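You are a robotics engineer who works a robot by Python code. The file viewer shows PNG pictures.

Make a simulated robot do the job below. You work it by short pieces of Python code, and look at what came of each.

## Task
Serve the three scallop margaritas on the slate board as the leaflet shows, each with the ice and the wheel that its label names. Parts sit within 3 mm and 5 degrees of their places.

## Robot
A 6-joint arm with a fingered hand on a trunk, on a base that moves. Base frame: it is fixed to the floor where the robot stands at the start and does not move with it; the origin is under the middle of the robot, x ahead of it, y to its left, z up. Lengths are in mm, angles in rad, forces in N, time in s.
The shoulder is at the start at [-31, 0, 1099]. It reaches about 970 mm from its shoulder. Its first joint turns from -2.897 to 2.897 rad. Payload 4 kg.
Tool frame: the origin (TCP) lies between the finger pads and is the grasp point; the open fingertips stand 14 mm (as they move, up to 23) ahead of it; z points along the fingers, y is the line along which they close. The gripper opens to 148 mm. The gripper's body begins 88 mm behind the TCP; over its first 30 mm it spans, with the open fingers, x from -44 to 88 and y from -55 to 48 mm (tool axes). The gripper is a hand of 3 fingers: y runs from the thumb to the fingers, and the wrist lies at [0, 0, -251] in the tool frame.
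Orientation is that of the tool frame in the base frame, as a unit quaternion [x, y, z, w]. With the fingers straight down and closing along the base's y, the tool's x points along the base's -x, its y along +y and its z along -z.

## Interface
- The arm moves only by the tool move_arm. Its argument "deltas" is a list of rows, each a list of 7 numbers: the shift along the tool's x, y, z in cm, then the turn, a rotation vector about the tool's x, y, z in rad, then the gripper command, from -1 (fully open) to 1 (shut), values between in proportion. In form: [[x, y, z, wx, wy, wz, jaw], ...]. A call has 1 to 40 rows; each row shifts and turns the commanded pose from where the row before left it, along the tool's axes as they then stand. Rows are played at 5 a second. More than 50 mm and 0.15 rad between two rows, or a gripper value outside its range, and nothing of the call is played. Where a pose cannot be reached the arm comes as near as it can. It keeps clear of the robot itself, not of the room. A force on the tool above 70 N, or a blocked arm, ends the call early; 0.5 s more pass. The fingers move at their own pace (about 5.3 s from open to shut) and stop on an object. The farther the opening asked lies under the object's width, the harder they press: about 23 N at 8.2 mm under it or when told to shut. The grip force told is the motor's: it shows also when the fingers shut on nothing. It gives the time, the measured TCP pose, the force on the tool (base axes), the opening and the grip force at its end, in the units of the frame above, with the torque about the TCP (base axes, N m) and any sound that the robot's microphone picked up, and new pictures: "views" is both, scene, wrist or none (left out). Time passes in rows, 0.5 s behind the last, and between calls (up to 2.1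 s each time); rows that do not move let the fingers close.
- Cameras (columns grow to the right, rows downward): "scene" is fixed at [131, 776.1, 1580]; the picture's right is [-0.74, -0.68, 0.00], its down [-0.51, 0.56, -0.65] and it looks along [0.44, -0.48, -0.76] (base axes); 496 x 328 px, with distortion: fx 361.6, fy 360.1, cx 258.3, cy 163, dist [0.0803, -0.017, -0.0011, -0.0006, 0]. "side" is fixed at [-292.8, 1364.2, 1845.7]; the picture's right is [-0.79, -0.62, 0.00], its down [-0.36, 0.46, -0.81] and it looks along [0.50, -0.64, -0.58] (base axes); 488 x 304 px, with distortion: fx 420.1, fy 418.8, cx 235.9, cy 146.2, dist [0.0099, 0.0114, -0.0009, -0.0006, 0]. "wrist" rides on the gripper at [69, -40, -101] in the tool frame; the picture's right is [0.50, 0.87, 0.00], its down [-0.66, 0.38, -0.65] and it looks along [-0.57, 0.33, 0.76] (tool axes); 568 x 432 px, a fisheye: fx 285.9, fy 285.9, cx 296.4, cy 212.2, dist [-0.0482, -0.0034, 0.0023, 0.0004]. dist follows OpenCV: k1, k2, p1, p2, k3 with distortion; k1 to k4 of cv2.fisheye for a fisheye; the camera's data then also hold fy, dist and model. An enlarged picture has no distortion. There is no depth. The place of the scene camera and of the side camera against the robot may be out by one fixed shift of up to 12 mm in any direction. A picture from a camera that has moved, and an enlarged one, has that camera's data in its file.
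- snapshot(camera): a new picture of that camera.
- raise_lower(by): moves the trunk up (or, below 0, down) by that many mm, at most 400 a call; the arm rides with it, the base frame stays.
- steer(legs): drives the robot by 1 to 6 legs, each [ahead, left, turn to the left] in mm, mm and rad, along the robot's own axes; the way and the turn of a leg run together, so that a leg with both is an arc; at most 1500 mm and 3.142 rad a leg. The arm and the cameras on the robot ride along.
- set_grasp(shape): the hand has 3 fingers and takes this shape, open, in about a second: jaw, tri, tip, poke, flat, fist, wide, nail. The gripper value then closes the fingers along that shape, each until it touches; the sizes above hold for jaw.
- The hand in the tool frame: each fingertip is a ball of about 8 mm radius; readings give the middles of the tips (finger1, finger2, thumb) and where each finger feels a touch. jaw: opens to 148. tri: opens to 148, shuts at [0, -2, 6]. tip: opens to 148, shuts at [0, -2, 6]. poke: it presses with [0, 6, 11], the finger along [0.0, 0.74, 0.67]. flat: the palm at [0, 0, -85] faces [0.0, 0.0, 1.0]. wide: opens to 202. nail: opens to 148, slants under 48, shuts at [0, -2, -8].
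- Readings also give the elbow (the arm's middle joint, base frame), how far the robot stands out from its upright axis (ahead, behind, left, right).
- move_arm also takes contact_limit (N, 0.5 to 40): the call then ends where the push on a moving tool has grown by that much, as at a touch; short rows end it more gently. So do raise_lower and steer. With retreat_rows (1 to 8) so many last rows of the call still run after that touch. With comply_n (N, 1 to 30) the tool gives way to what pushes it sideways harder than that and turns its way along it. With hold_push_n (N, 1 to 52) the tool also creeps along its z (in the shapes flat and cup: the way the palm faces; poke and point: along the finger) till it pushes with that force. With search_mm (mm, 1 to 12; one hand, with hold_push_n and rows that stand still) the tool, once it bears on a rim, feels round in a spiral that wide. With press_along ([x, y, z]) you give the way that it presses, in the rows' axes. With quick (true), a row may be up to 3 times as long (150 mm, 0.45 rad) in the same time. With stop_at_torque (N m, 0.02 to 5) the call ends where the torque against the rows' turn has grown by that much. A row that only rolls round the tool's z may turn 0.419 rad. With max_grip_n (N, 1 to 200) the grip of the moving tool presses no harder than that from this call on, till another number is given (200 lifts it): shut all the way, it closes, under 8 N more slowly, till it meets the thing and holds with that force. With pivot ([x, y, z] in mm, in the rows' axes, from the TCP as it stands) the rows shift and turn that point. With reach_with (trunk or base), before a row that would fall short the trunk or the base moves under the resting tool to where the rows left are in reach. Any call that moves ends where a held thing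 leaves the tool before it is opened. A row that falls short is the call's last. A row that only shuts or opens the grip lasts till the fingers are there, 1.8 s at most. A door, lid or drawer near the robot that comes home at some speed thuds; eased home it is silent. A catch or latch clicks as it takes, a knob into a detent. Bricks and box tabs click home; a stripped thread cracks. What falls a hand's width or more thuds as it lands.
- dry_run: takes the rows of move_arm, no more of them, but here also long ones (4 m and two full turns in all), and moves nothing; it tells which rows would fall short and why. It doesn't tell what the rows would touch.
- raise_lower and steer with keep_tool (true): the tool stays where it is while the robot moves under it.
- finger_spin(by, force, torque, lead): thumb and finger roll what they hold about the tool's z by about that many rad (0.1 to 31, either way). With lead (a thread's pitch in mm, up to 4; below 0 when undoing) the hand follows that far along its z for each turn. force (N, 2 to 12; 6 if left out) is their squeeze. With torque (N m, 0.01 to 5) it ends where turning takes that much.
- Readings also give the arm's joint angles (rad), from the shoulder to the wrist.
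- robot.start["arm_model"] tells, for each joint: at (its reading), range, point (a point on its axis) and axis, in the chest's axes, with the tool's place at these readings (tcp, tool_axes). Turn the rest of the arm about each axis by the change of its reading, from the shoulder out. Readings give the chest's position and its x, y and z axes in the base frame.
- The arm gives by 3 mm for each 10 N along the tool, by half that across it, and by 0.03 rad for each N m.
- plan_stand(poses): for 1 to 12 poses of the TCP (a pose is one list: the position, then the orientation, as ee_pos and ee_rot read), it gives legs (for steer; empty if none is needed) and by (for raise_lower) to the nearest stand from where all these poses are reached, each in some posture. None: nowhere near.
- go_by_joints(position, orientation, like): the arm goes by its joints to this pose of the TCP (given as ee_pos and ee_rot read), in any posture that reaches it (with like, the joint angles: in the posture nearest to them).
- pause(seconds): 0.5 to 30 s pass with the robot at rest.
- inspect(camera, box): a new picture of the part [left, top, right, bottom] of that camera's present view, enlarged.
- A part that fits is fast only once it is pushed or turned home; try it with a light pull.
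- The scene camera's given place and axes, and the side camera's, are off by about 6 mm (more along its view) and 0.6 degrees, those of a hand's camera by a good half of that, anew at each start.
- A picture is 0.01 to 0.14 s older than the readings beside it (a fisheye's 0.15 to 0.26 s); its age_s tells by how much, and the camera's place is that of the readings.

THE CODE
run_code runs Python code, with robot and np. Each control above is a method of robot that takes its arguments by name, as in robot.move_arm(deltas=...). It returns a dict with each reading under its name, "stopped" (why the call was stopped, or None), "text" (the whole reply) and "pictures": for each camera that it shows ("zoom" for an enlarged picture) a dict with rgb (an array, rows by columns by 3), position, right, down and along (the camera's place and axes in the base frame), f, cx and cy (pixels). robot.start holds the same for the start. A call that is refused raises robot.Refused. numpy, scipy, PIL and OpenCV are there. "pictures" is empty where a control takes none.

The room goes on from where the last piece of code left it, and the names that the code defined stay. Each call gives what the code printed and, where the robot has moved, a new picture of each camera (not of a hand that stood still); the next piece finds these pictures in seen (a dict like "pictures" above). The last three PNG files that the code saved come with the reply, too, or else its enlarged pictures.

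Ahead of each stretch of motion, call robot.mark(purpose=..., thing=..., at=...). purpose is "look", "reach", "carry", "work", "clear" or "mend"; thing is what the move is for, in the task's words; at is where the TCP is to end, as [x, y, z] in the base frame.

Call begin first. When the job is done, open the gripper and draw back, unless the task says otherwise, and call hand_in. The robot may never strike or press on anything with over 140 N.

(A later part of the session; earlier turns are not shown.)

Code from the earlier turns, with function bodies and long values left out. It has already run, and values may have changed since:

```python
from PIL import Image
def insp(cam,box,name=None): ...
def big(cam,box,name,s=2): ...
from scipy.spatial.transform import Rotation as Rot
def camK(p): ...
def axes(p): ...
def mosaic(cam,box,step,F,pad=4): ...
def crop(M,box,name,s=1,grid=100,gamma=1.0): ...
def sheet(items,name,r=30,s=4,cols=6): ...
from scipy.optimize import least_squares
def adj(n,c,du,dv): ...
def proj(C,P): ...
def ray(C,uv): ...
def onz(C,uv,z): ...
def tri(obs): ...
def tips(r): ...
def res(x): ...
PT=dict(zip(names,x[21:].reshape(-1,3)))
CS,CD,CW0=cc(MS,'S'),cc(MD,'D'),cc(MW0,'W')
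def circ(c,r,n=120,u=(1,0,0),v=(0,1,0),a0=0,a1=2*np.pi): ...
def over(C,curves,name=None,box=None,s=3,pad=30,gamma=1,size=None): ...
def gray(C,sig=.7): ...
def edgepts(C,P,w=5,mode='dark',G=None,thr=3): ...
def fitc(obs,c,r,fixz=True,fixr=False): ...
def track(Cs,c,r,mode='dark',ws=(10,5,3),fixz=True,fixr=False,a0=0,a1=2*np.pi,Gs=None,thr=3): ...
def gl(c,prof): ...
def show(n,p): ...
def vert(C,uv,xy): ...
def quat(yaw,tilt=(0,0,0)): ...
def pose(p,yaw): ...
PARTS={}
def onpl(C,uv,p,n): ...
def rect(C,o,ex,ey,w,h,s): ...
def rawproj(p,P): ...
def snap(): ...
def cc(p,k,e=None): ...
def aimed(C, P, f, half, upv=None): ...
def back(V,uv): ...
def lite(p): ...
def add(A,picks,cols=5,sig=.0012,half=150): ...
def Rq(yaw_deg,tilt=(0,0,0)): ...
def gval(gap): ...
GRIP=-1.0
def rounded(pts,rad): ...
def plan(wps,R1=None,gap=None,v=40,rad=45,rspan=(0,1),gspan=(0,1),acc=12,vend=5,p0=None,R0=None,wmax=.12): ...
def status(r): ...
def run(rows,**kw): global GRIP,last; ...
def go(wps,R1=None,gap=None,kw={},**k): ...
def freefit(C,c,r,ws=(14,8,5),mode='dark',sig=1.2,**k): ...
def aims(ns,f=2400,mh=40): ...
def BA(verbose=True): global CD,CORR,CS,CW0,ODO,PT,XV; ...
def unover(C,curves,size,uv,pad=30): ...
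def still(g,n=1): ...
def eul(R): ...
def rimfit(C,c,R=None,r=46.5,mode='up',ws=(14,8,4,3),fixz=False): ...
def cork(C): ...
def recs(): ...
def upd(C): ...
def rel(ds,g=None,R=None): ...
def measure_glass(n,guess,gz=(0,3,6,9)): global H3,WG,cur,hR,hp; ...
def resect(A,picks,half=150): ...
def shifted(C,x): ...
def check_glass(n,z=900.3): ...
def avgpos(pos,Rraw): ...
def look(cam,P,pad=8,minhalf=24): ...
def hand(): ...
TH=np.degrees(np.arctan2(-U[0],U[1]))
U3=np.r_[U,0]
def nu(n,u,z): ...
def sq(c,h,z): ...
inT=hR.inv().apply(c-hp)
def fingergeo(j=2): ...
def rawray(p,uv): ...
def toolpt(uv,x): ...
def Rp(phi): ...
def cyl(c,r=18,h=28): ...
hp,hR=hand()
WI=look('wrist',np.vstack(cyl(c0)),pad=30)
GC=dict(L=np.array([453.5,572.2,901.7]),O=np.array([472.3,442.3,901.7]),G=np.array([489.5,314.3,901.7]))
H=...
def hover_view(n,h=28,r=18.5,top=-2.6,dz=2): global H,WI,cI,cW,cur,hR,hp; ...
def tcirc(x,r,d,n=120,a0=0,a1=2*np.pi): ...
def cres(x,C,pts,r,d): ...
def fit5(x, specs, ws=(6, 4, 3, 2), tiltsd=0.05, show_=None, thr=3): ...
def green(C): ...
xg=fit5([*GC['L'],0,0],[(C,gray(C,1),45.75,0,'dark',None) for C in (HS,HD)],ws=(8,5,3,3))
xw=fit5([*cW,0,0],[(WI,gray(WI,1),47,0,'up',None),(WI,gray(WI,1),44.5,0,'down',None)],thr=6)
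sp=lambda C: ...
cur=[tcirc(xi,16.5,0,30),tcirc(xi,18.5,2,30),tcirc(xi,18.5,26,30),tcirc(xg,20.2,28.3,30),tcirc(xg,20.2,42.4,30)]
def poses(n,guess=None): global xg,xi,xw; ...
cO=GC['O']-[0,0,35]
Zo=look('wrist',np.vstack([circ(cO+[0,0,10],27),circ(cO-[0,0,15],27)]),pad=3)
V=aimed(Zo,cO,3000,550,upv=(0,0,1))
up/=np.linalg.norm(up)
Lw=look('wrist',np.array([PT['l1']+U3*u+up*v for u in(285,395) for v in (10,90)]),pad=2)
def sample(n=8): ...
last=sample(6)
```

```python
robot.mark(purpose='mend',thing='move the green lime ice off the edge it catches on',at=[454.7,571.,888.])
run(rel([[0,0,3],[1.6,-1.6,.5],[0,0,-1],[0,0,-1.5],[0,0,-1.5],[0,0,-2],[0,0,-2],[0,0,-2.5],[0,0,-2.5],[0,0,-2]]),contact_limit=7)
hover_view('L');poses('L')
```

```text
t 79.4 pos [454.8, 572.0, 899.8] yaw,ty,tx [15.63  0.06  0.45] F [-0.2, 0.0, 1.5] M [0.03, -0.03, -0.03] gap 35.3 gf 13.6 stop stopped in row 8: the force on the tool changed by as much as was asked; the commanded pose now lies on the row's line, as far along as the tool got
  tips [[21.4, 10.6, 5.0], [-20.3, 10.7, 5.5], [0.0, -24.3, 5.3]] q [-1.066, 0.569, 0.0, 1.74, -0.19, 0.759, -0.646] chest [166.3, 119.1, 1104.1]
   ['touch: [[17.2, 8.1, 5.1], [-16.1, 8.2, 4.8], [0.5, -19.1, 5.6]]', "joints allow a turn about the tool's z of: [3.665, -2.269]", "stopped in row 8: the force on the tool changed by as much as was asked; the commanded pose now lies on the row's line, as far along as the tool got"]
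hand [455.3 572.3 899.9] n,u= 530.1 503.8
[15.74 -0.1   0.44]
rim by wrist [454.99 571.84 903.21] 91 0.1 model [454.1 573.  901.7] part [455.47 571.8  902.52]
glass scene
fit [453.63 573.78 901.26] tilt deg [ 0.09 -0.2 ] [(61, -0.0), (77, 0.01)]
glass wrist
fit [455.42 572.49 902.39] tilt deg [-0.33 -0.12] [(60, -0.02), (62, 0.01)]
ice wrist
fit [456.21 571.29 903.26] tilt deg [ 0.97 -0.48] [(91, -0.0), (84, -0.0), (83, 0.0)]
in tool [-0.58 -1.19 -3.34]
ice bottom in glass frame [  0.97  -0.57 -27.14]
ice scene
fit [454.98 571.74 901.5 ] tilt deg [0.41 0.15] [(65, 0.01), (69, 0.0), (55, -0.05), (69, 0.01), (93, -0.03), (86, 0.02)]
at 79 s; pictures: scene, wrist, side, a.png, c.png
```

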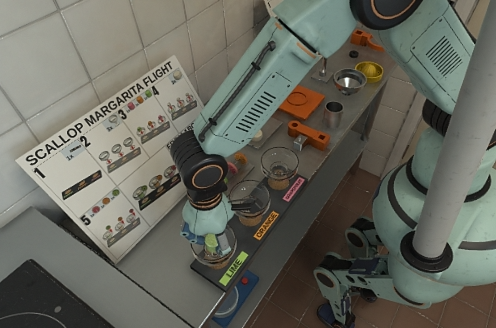

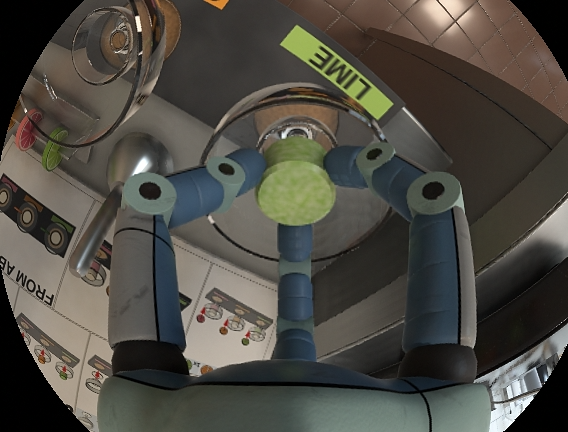

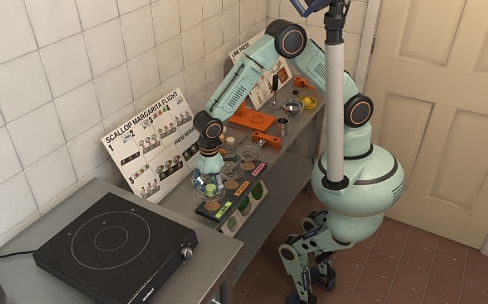

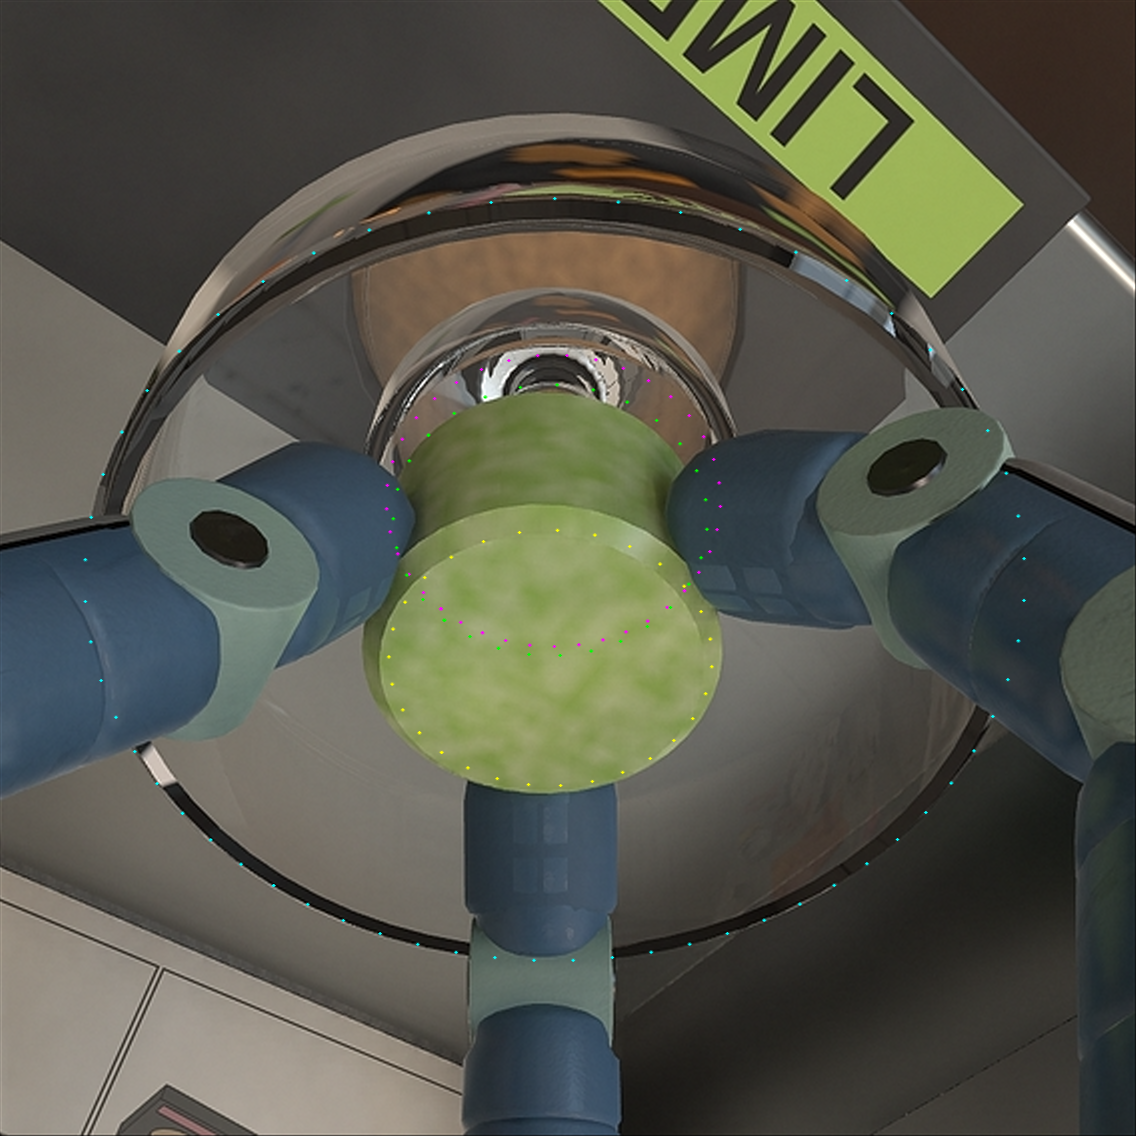

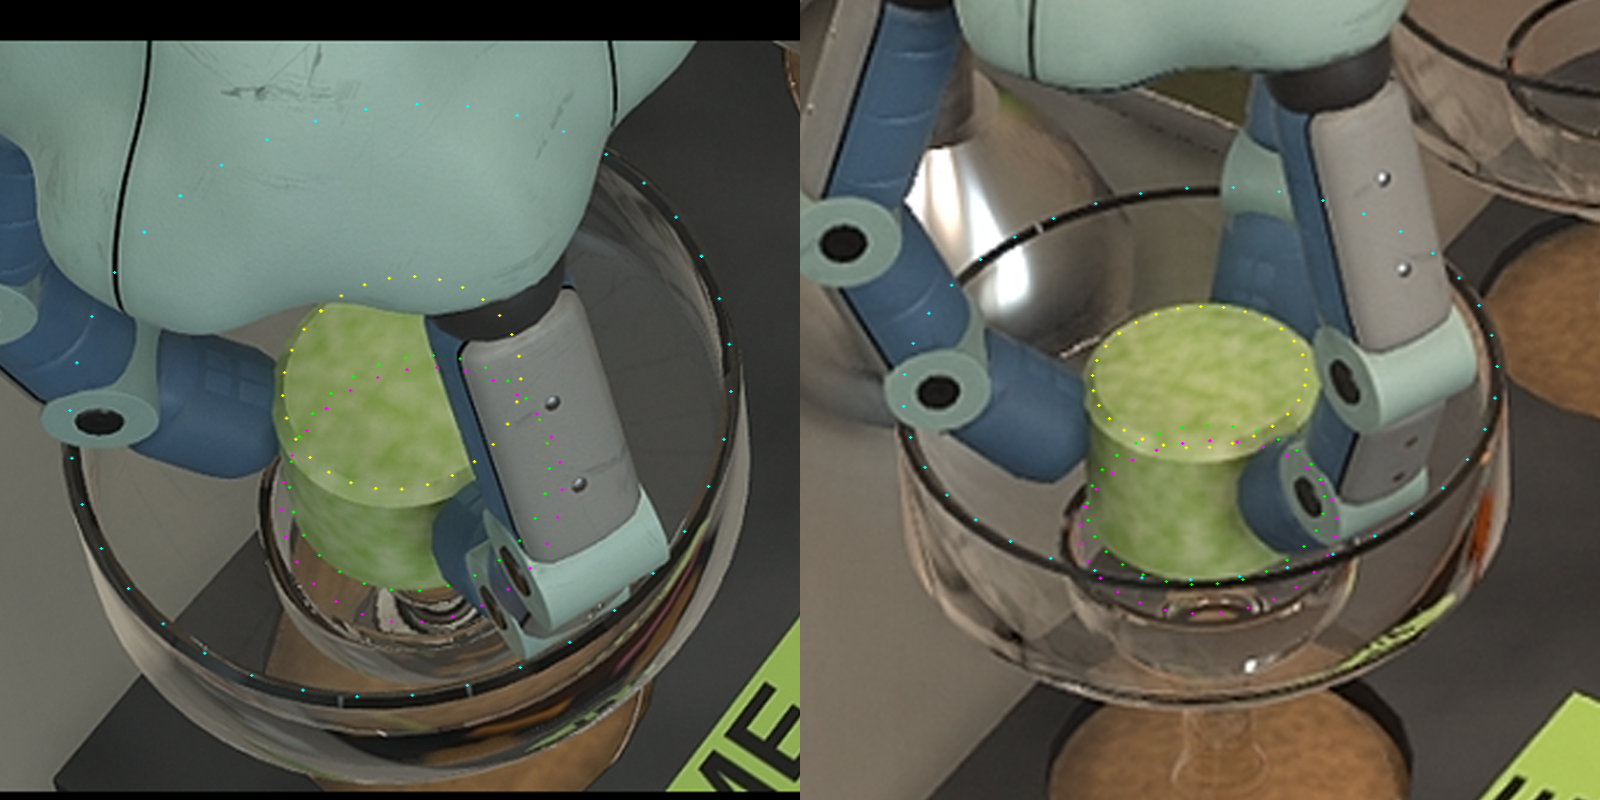

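```python
robot.mark(purpose='mend',thing='loosen the grip so the green lime ice can settle',at=[455.,572.,900.])
run(still(gval(43),2))
hover_view('L')
try: poses('L')
except Exception as ex: print(ex)
```

```text
t 80.9 pos [452.6, 572.4, 900.7] yaw,ty,tx [15.63  0.06  0.45] F [0.1, -0.4, 4.4] M [0.1, 0.03, -0.01] gap 41.6 gf 0.0 stop None
  tips [[23.6, 12.6, 5.9], [-23.0, 14.1, 4.8], [-0.4, -29.2, 5.5]] q [-1.066, 0.565, 0.0, 1.744, -0.188, 0.759, -0.646] chest [166.3, 119.0, 1104.2]
   ['mean force: [0.4, -0.56, 2.92]', 'touch: [[39.6, 22.2, -2.1], [-39.5, 22.4, -0.7], -]', "joints allow a turn about the tool's z of: [3.665, -2.269]"]
hand [453.  572.3 900.5] n,u= 527.8 504.2
[15.7   0.1   0.62]
rim by wrist [453.05 573.68 903.45] 88 0.13 model [454.1 573.  901.7] part [453.16 571.83 903.11]
glass scene
fit [452.5  574.59 901.79] tilt deg [-0.72 -0.32] [(62, -0.09), (81, 0.0)]
glass wrist
fit [453.1  573.37 903.2 ] tilt deg [0.2  0.19] [(46, -0.09), (58, 0.06)]
ice wrist
fit [447.   563.68 922.05] tilt deg [ 4.21 -6.01] [(18, 0.04), (40, -0.02), (28, -0.02)]
in tool [  8.11  -6.48 -21.62]
ice bottom in glass frame [-3.14 -7.67 -8.9 ]
ice scene
fit [447.98 564.71 918.02] tilt deg [ 5.77 -0.86] [(25, -0.04), (42, -0.07), (22, -0.01), (57, 0.07), (25, -0.23), (52, 0.04)]
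at 81 s; pictures: scene, wrist, side, a.png, c.png
```

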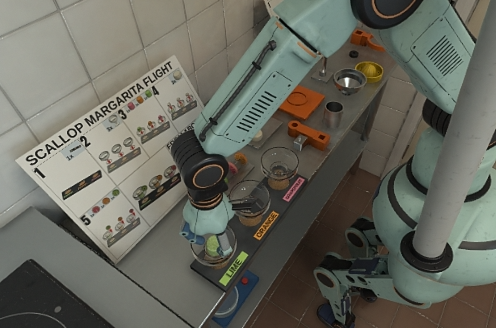

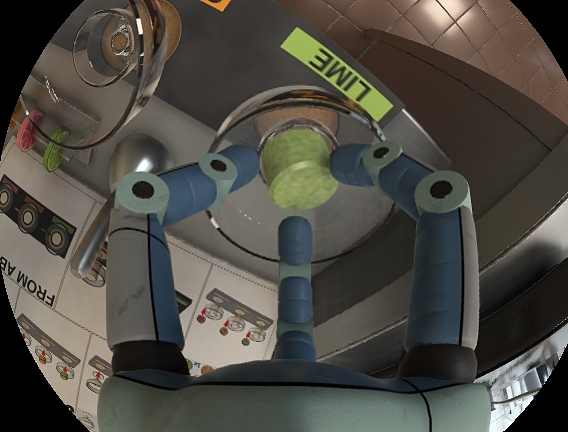

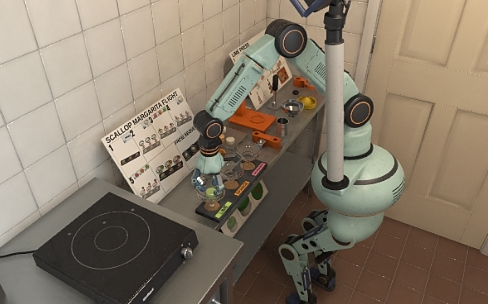

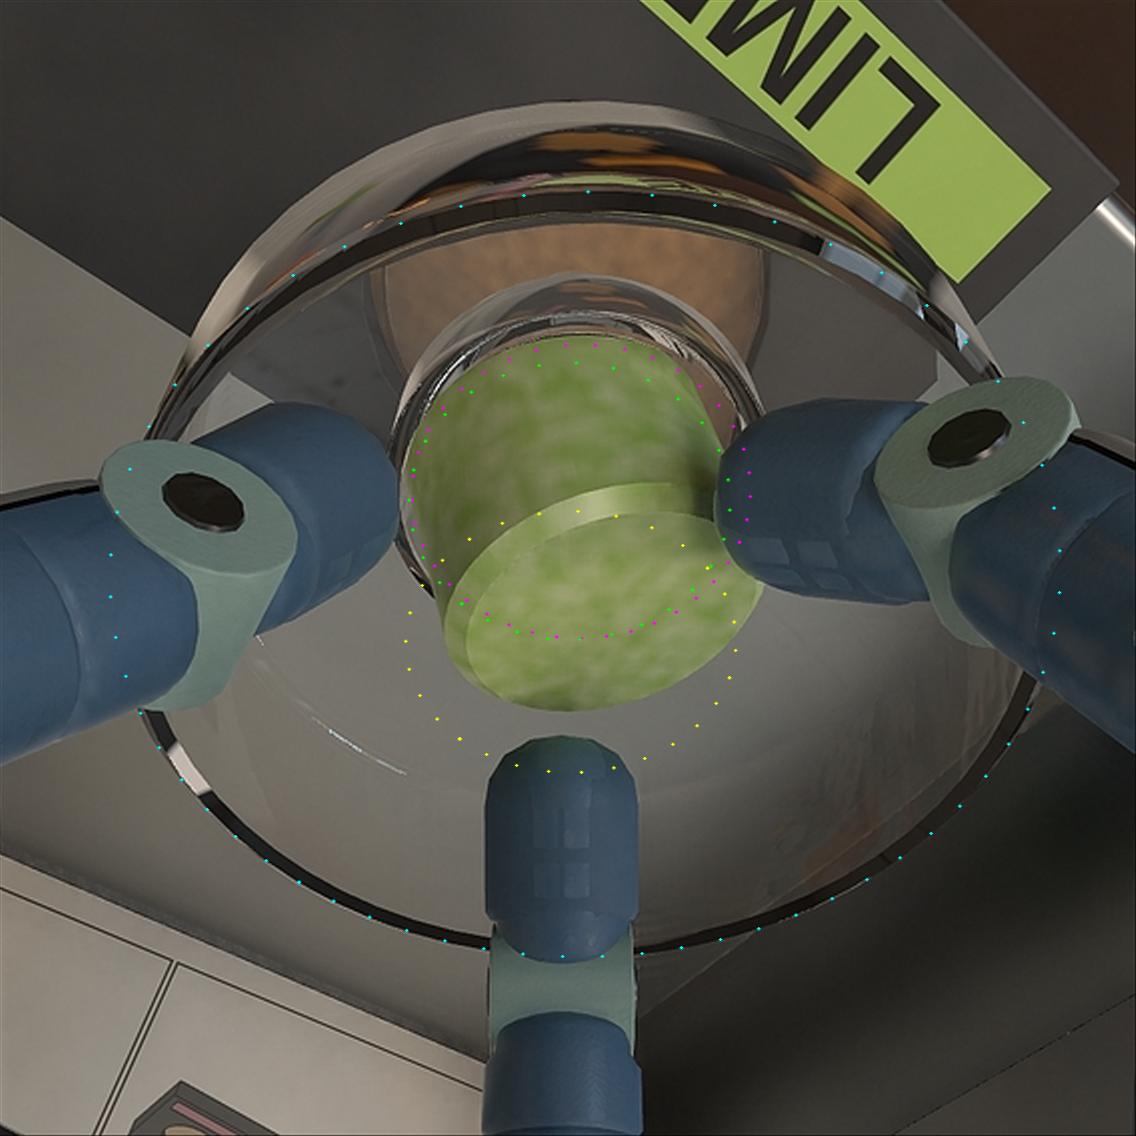

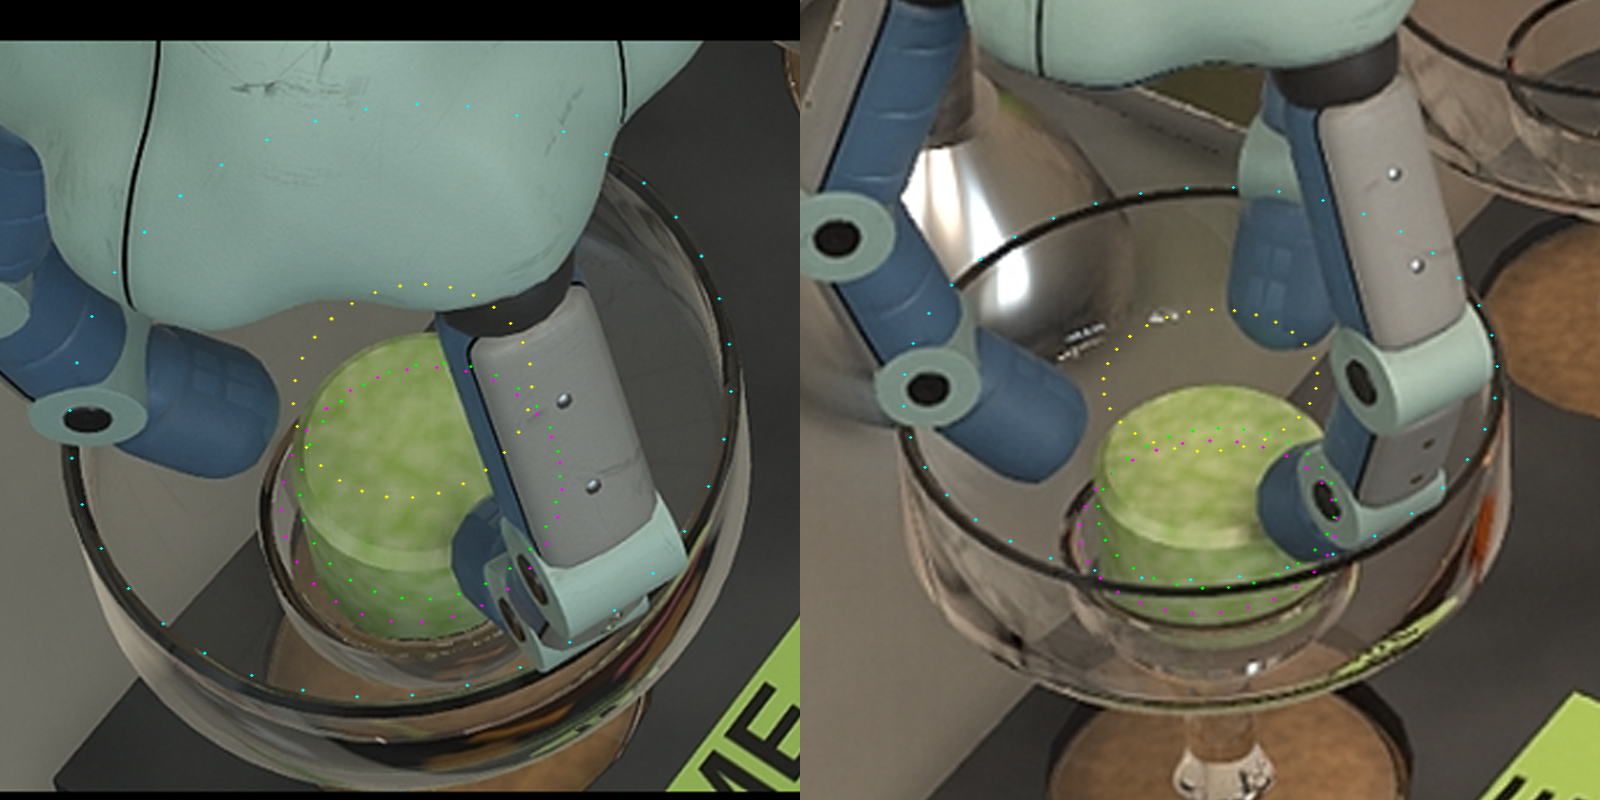

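```python
def tcirc(x,r,d,n=120,a0=0,a1=2*np.pi):
    R=Rot.from_rotvec([x[3],x[4],0]);return np.array(x[:3])+R.apply(circ([0,0,-d],r,n,a0=a0,a1=a1))
pw=np.array([(466,645),(500,578),(570,530),(660,513),(755,600),(700,670),(570,711),(490,690)])/2
pw2=np.array([(443,625),(480,560),(560,503),(660,482)])/2
pd_=unover(H['side'],cur,800,[(305,452),(340,402),(410,386),(490,405),(350,510),(430,531)])
dW=np.r_[xg[:3]-xw[:3],0,0,0];W_=shifted(WI,dW)
s=least_squares(lambda y:np.r_[cres(y,W_,pw,16.5,0),cres(y,W_,pw2,18.5,2),cres(y,H['side'],pd_,16.5,0)],[451,577,893,-.1,-.1],x_scale=[1,1,1,.03,.03]);print(s.x,np.degrees(s.x[3:]),s.cost)
xi=fit5(s.x,sp(W_)+sp(H['side'])[:2]+sp(H['scene'])[:2],ws=(4,3,2),thr=1.5)
print('bottom',tcirc(xi,0,26,1),'mouth',tcirc(xg,0,28.3,1))
cur2=[tcirc(xi,16.5,0,30),tcirc(xi,18.5,2,30),tcirc(xi,18.5,26,30),tcirc(xg,20.2,28.3,30)]
Image.fromarray(np.hstack([over(C,cur2,size=600) for C in (W_,H['scene'],H['side'])])).save('a.png')
```

```text
[450.2167597  578.62011182 892.59614104  -0.32810282   0.06309863] [-18.7989067    3.61528518] 25.551066502238378
fit [450.53 578.66 893.01] tilt deg [-18.42   2.45] [(70, 0.07), (65, -0.04), (79, 0.02), (55, 0.15), (40, -0.14), (51, -0.02), (42, 0.03)]
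bottom [[449.43199966 570.44535764 868.36468292]] mouth [[452.65939881 574.2367678  873.49523082]]
at 81 s; pictures: a.png
```

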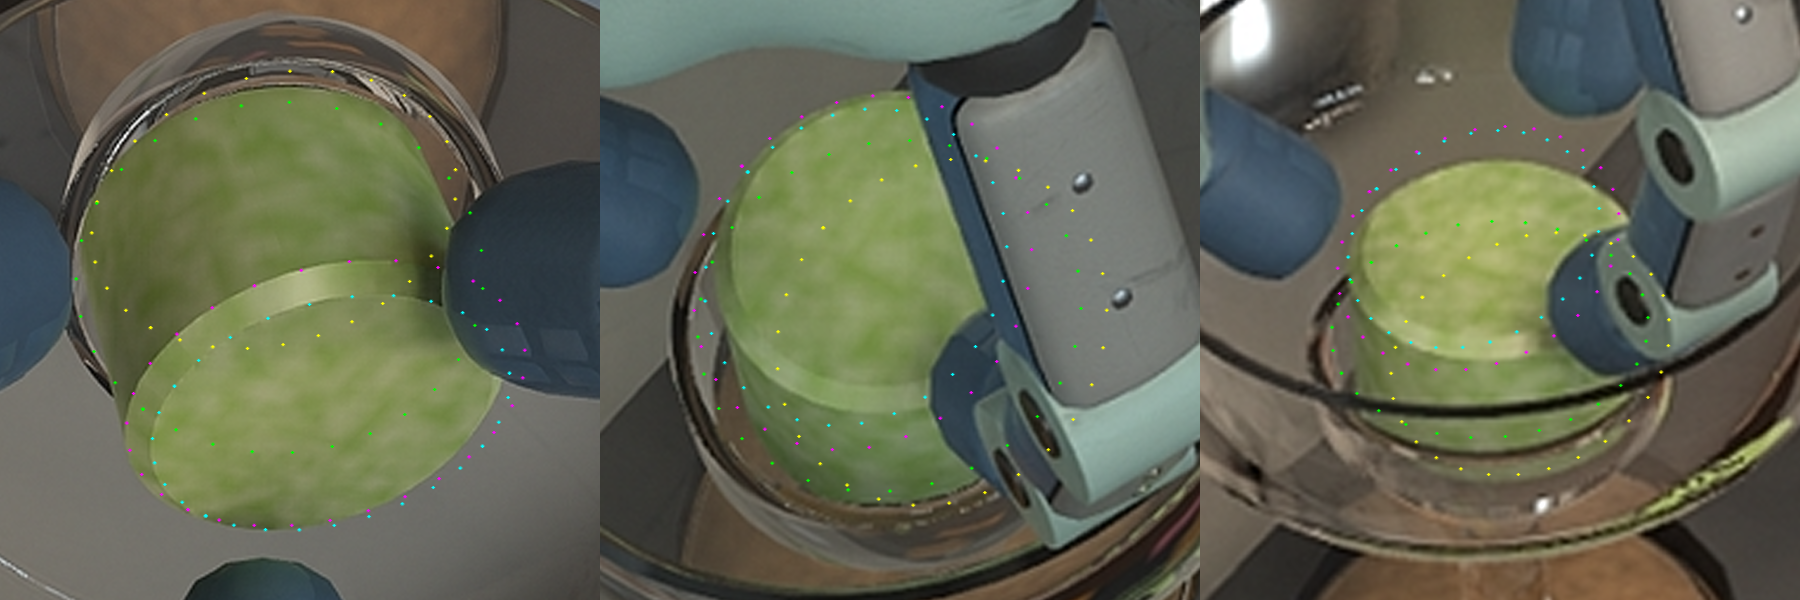

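```python
xi=fit5([452.7,574.3,888,0,0],sp(H['side'])[:2]+sp(H['scene'])[:2],ws=(6,4,3,2),thr=1.5)
robot.mark(purpose='clear',thing='green lime ice in the LIME glass',at=[453.,572.,935.])
run(rel([[0,0,4],[0,0,10],[0,0,12],[0,0,8]]))
def part_check(n,depth=15):
    global WI,H,xg,xw,xi,hp,hR
    snap();hp,hR=hand();WI=look('wrist',circ(GC[n],48),pad=6)
    H={c_:look(c_,circ(GC[n],48),pad=5) for c_ in ('scene','side')};HS,HD=H['scene'],H['side']
    print('glass scene');xg=fit5([*GC[n],0,0],[(C,gray(C,1),45.75,0,'dark',None) for C in (HS,HD)],ws=(10,8,5,3,3))
    print('ice scene');xi=fit5([*(GC[n]-[0,0,depth]),0,0],sp(HS)[:2]+sp(HD)[:2],ws=(6,4,3,3,2),thr=1.5)
    cur=[tcirc(xg,45.75,0,40),tcirc(xi,16.5,0,30),tcirc(xi,18.5,2,30)]
    Image.fromarray(np.hstack([over(C,cur,size=600,pad=10) for C in (WI,HS,HD)])).save('a.png')
part_check('L')
```

```text
fit [453.58 571.92 885.3 ] tilt deg [-1.97 -0.83] [(74, -0.0), (80, 0.02), (64, 0.01), (60, -0.0)]
t 82.2 pos [453.8, 572.3, 933.7] yaw,ty,tx [15.63  0.06  0.45] F [0.6, -0.7, -0.2] M [-0.01, 0.02, 0.01] gap 41.9 gf 0.1 stop None
  tips [[25.9, 14.1, 6.2], [-25.9, 14.9, 6.3], [0.4, -28.5, 5.8]] q [-1.075, 0.515, 0.0, 1.723, -0.178, 0.834, -0.654] chest [166.4, 119.3, 1104.1]
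   ["joints allow a turn about the tool's z of: [3.665, -2.269]"]
glass scene
fit [453.08 573.33 901.21] tilt deg [ 0.15 -0.27] [(75, -0.07), (85, 0.01)]
ice scene
fit [453.88 570.94 884.68] tilt deg [-0.31 -0.66] [(64, -0.07), (78, 0.01), (67, -0.14), (98, 0.01)]
at 82 s; pictures: scene, wrist, side, a.png
```

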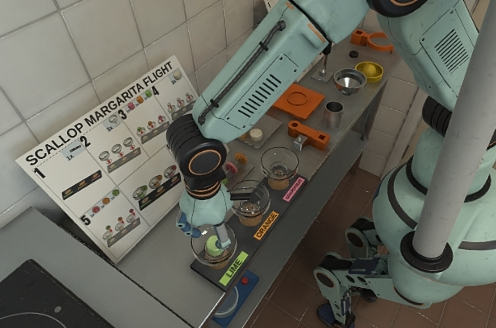

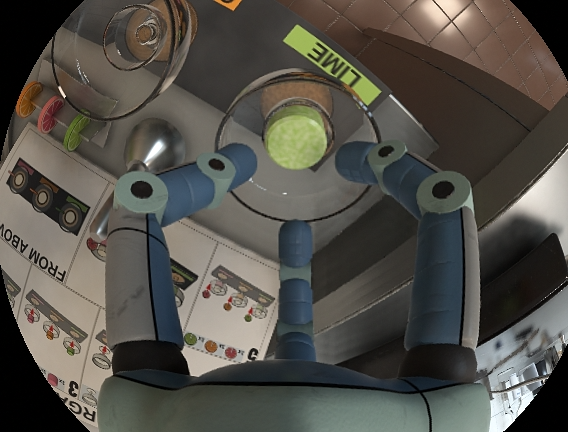

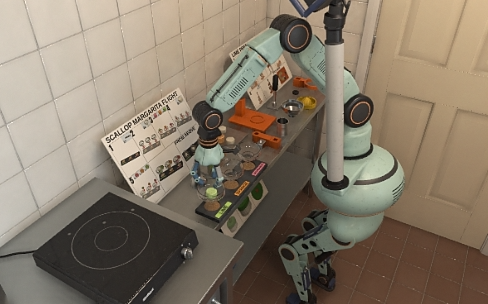

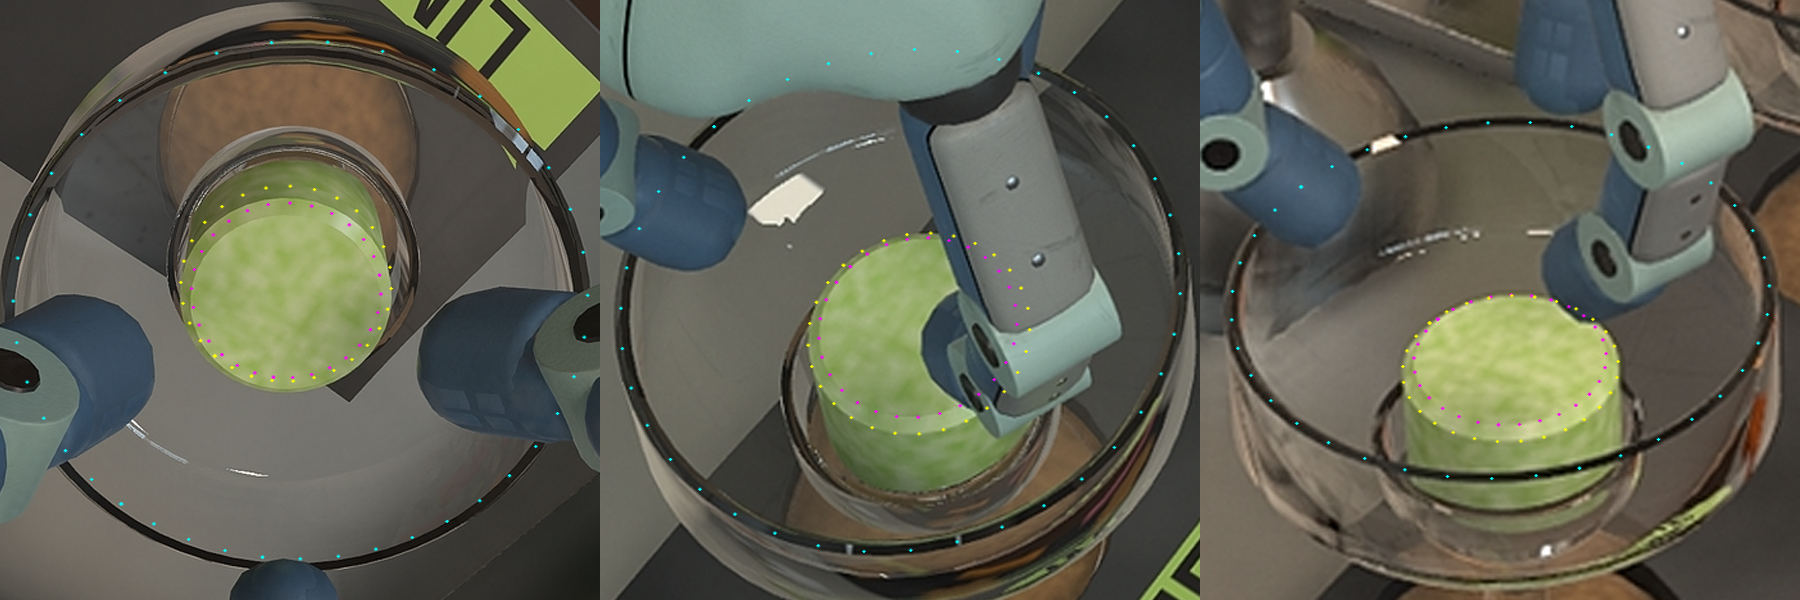

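```python
GC['L'][:2]=[453.3,572.8]
BA(False);ZB=PT['b1'][2];recs()
for n,s_ in [('iceO',(1403,759.3)),('iceP',(1371.3,605)),('s1',(1491.5,796)),('s2',(1430.8,672)),('s3',(1283.7,695.5))]:
    PARTS[n]=onz(CS,s_,PT['iceG'][2]-(0 if n[0]=='i' else 8));show(n,PARTS[n])
R_=Rp(-25);t=PARTS['iceO']+[0,-.7,0]
robot.mark(purpose='reach',thing='orange ice',at=[float(t[0]),float(t[1]),841.3])
rows,_=plan([[hp[0],hp[1],955],nu(640,260,950),[t[0],t[1],905],[t[0],t[1],841.3]],R_,gap=50,rad=[20,80,35],rspan=(.05,.8),gspan=(.05,.5),v=40,acc=8,vend=3,p0=hp,R0=hR)
run(rows+still(gval(22),1),max_grip_n=8)
def inhand():
    global hp,hR,WI,xi,inT
    snap();hp,hR=hand();show('hand',hp)
    c0=hp+hR.apply([-.8,-.6,-1]);WI=look('wrist',np.vstack(cyl(c0)),pad=30)
    xi=fit5([*c0,0,0],sp(WI),ws=(10,6,4,3,2),thr=1.5);inT=hR.inv().apply(xi[:3]-hp);print('in tool',inT.round(2))
    over(WI,[tcirc(xi,16.5,0,30),tcirc(xi,18.5,2,30),tcirc(xi,18.5,26,30)],'a.png',box=[0,0,568,568],s=1.4)
inhand()
```

```text
cost 49.9 n 153 bad []
W [ 0.9406  2.5291 -2.5782  0.0007 -0.0061 -0.0015] sd [0.5513 0.632  0.6994 0.0015 0.0011 0.0011] odo [ 0.5851 -0.2762 -0.0004] [0.8024 1.3064 0.0017] ptsd [0.55 0.57 0.93]
L [453.49 571.73 818.29]
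O [471.43 442.61 818.29]
G [489.3  313.58 818.29]
iceO [690.6 245.7 839.1] n,u= 717.9 147.8
iceP [783.4 172.9 839.1] n,u= 799.8 62.9
s1 [646.7 229.5 831.1] n,u= 672.2 137.9
s2 [730.5 183.7 831.1] n,u= 748.9 81.0
s3 [774.  246.9 831.1] n,u= 800.7 137.5
t 87.0 pos [693.4, 242.4, 842.1] yaw,ty,tx [-16.55   0.18  -0.44] F [0.0, 0.3, -0.7] M [0.03, -0.02, 0.0] gap 33.9 gf 8.5 stop None
  tips [[21.1, 11.5, 3.9], [-21.3, 11.9, 5.6], [-0.1, -24.1, 4.7]] q [-0.248, 0.59, 0.0, 1.773, -0.072, 0.635, -0.979] chest [166.4, 119.3, 1104.1]
   ['touch: [[16.1, 8.2, 5.9], [-16.5, 9.3, 4.2], [0.2, -17.5, 4.5]]', "joints allow a turn about the tool's z of: [4.014, -1.92]"]
hand [693.7 243.3 842.1] n,u= 720.6 145.0
fit [694.58 242.55 842.26] tilt deg [1.07 0.37] [(98, -0.02), (77, 0.0), (43, 0.01)]
in tool [-1.07 -0.42 -0.11]
at 87 s; pictures: scene, wrist, side, a.png
```

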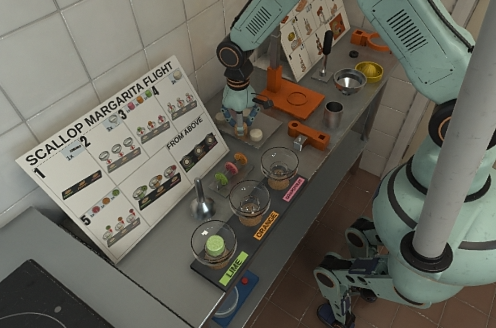

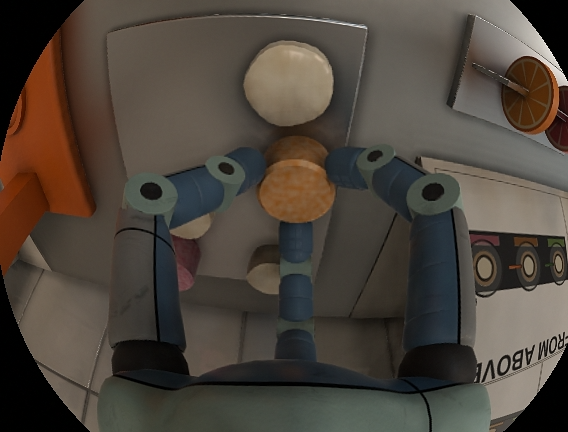

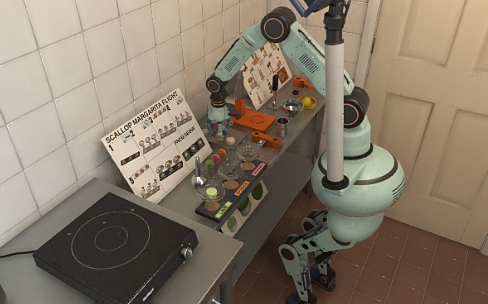

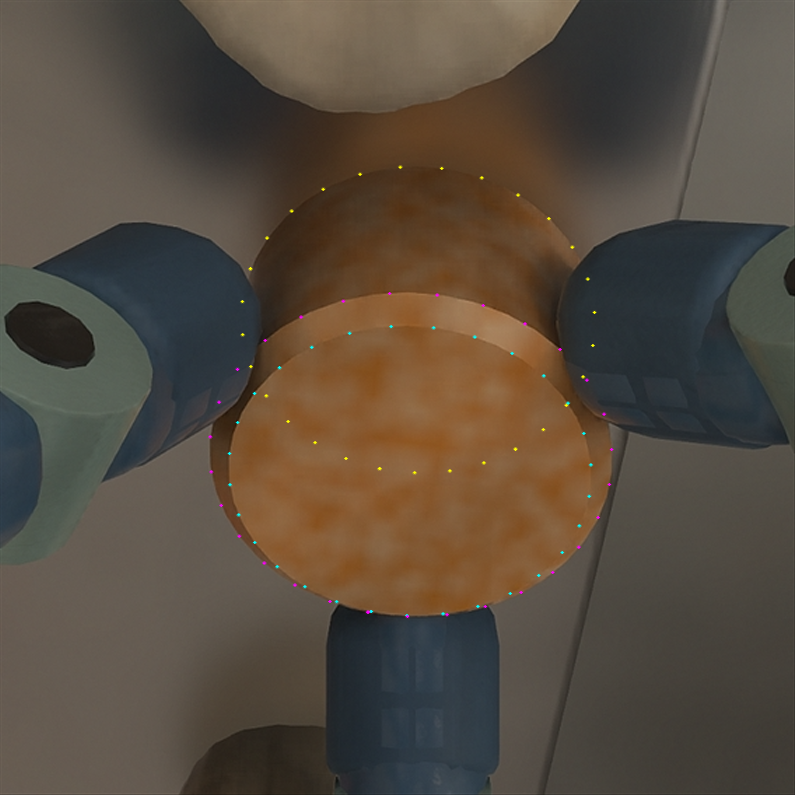

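```python
def carry_ice(n,via,phi=None,z=905.5):
    R_=Rot.from_rotvec([-xi[3],-xi[4],0])*hR
    if phi is not None: R_=Rot.from_euler('z',phi+TH-eul(R_)[0],degrees=True)*R_
    t=GC[n]+[.9,-.7,0]-R_.apply(inT)
    rows,_=plan(via+[[t[0],t[1],958],[t[0],t[1],z]],R_,rad=[35]*len(via)+[28],rspan=(.15,.8),v=36,acc=7,vend=3,p0=hp,R0=hR)
    run(rows+still(GRIP,1))
def offset(n):
    global hp,hR,WI,H,xg,xw,xi
    snap();hp,hR=hand();show('hand',hp)
    WI=look('wrist',circ(GC[n],48),pad=6);G=gray(WI,1);best=None
    for d in (0,2,4):
        c,r_,e=rimfit(WI,GC[n]+[0,0,d],ws=(14,8,4,3));pts=edgepts(WI,circ(c,46.5,160),2,'up',G,6)
        k=(abs(np.linalg.norm(onz(WI,pts,c[2])[:,:2]-c[:2],axis=1)-46.5)<.3).sum()
        if best is None or k>best[0]: best=(k,c)
    H={c_:look(c_,circ(GC[n],48),pad=5) for c_ in ('scene','side')};HS,HD=H['scene'],H['side']
    print('glass wrist',end=' ');xw=fit5([*best[1],0,0],[(WI,G,47,0,'up',None),(WI,G,44.5,0,'down',None)],ws=(6,5,4,3,2),thr=6)
    print('glass scene',end=' ');xg=fit5([*GC[n],0,0],[(C,gray(C,1),45.75,0,'dark',None) for C in (HS,HD)],ws=(10,8,5,3,3))
def ice_offset(n):
    global xi
    offset(n);HS,HD=H['scene'],H['side']
    print('ice wrist',end=' ');xi=fit5([*(hp+hR.apply(inT)),0,0],sp(WI),ws=(8,5,3,3,2),thr=1.5);print('in tool',hR.inv().apply(xi[:3]-hp).round(2))
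    d=tcirc(xi,0,26,1)[0]-xw[:3];print('ice bottom - rim',d.round(2))
    print('ice scene',end=' ');xs=fit5(xi+np.r_[xg[:3]-xw[:3],0,0],sp(HS)+sp(HD),ws=(4,3,3,2),thr=1.5);print('scene: ',(tcirc(xs,0,26,1)[0]-xg[:3]).round(2))
    cur=[tcirc(xw,45.75,0,40),tcirc(xi,16.5,0,30),tcirc(xi,18.5,26,30)]
    Image.fromarray(np.hstack([over(WI,cur,size=600,pad=10)]+[over(C,[c+xg[:3]-xw[:3] for c in cur],size=600,pad=10) for C in (HS,HD)])).save('a.png');return d
robot.mark(purpose='carry',thing='orange ice into the ORANGE glass',at=[472.,442.,903.])
carry_ice('O',[[hp[0],hp[1],890],nu(630,250,958)])
d=ice_offset('O')
```

```text
t 90.6 pos [472.7, 446.0, 904.8] yaw,ty,tx [-16.44  -0.29  -1.2 ] F [-0.2, 0.0, -1.1] M [0.02, -0.03, 0.0] gap 34.8 gf 7.9 stop None
  tips [[21.1, 10.7, 4.7], [-21.3, 11.9, 5.6], [0.6, -23.4, 5.6]] q [-0.897, 0.367, 0.0, 2.065, -0.23, 0.639, -0.201] chest [166.4, 119.3, 1104.2]
   ['touch: [[15.3, 8.3, 5.0], [-15.7, 8.8, 5.6], [0.7, -18.3, 4.9]]', "joints allow a turn about the tool's z of: [3.142, -2.793]"]
hand [472.6 446.5 904.9] n,u= 529.8 376.9
glass wrist fit [473.19 441.73 900.38] tilt deg [ 0.14 -0.1 ] [(66, -0.05), (59, 0.06)]
glass scene fit [472.12 442.66 901.67] tilt deg [ 0.22 -0.18] [(67, -0.01), (83, -0.01)]
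ice wrist fit [473.32 445.44 905.24] tilt deg [ 0.78 -0.44] [(88, -0.0), (82, -0.0), (93, -0.0)]
in tool [-0.99 -0.84 -0.34]
ice bottom - rim [  0.33   4.07 -21.14]
ice scene fit [472.55 445.69 904.78] tilt deg [ 0.39 -0.09] [(71, -0.08), (71, 0.01), (53, -0.02), (75, -0.04), (75, 0.13), (89, 0.1)]
scene:  [  0.47   3.21 -22.89]
at 91 s; pictures: scene, wrist, side, a.png
```

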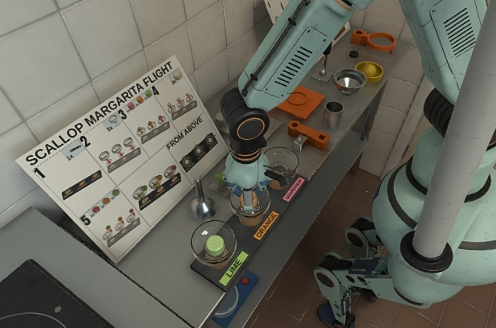

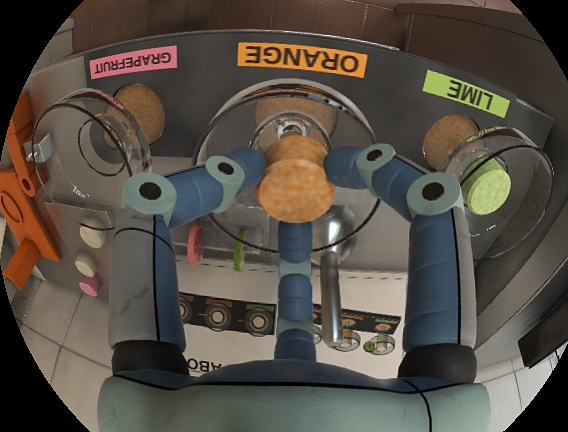

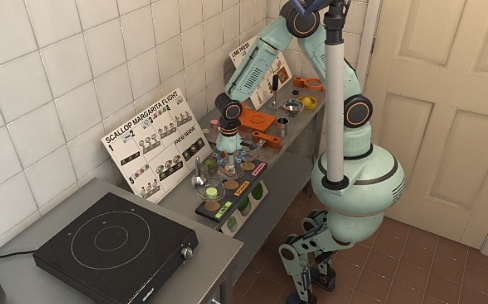

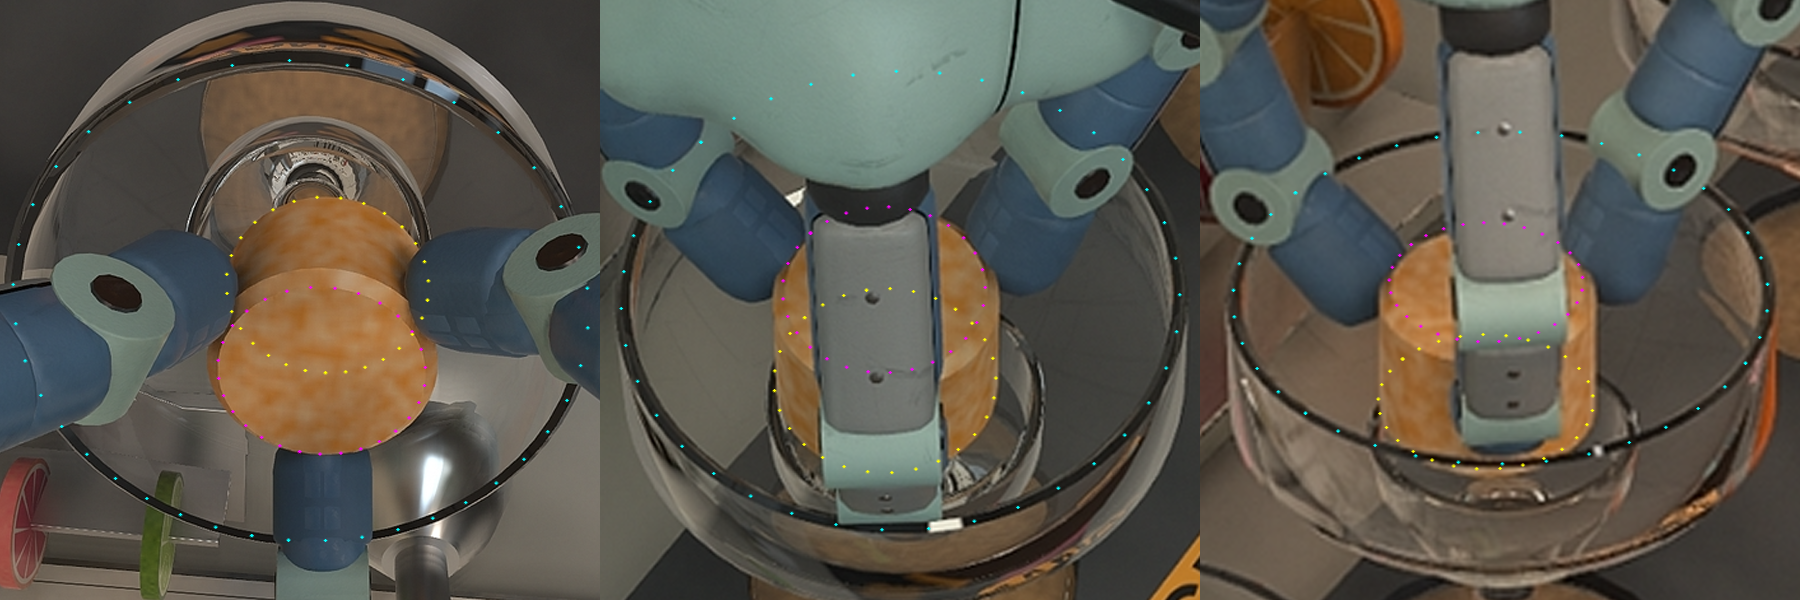

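```python
run(rel([[-.2,-2.4,-1.8],[-.1,-1.5,-2.3],[0,0,0]]))
d=ice_offset('O')
```

```text
t 91.5 pos [471.7, 442.6, 901.9] yaw,ty,tx [-16.44  -0.29  -1.2 ] F [-0.3, 0.5, 0.3] M [0.0, 0.0, 0.01] gap 34.4 gf 7.9 stop None
  tips [[20.5, 11.6, 5.9], [-21.3, 11.9, 5.6], [-0.4, -24.0, 4.7]] q [-0.892, 0.367, 0.0, 2.079, -0.234, 0.623, -0.202] chest [166.4, 119.3, 1104.2]
   ['touch: [[16.0, 8.3, 6.4], [-15.7, 8.2, 5.6], [0.0, -19.2, 5.8]]', "joints allow a turn about the tool's z of: [3.142, -2.793]"]
hand [472.1 441.9 901.9] n,u= 528.6 372.4
glass wrist fit [473.69 441.26 901.44] tilt deg [-0.  -0.2] [(66, -0.08), (64, 0.05)]
glass scene fit [472.   442.81 901.65] tilt deg [ 0.14 -0.26] [(68, -0.09), (80, -0.01)]
ice wrist fit [472.68 440.99 902.19] tilt deg [ 0.15 -0.59] [(90, -0.0), (82, -0.0), (93, 0.0)]
in tool [-0.84 -0.68 -0.25]
ice bottom - rim [ -0.75  -0.2  -25.25]
ice scene fit [472.27 441.62 900.21] tilt deg [ 0.26 -0.35] [(66, 0.01), (66, 0.06), (54, -0.04), (60, -0.02), (73, -0.04), (87, 0.13)]
scene:  [  0.42  -1.07 -27.43]
at 92 s; pictures: scene, wrist, side, a.png
```

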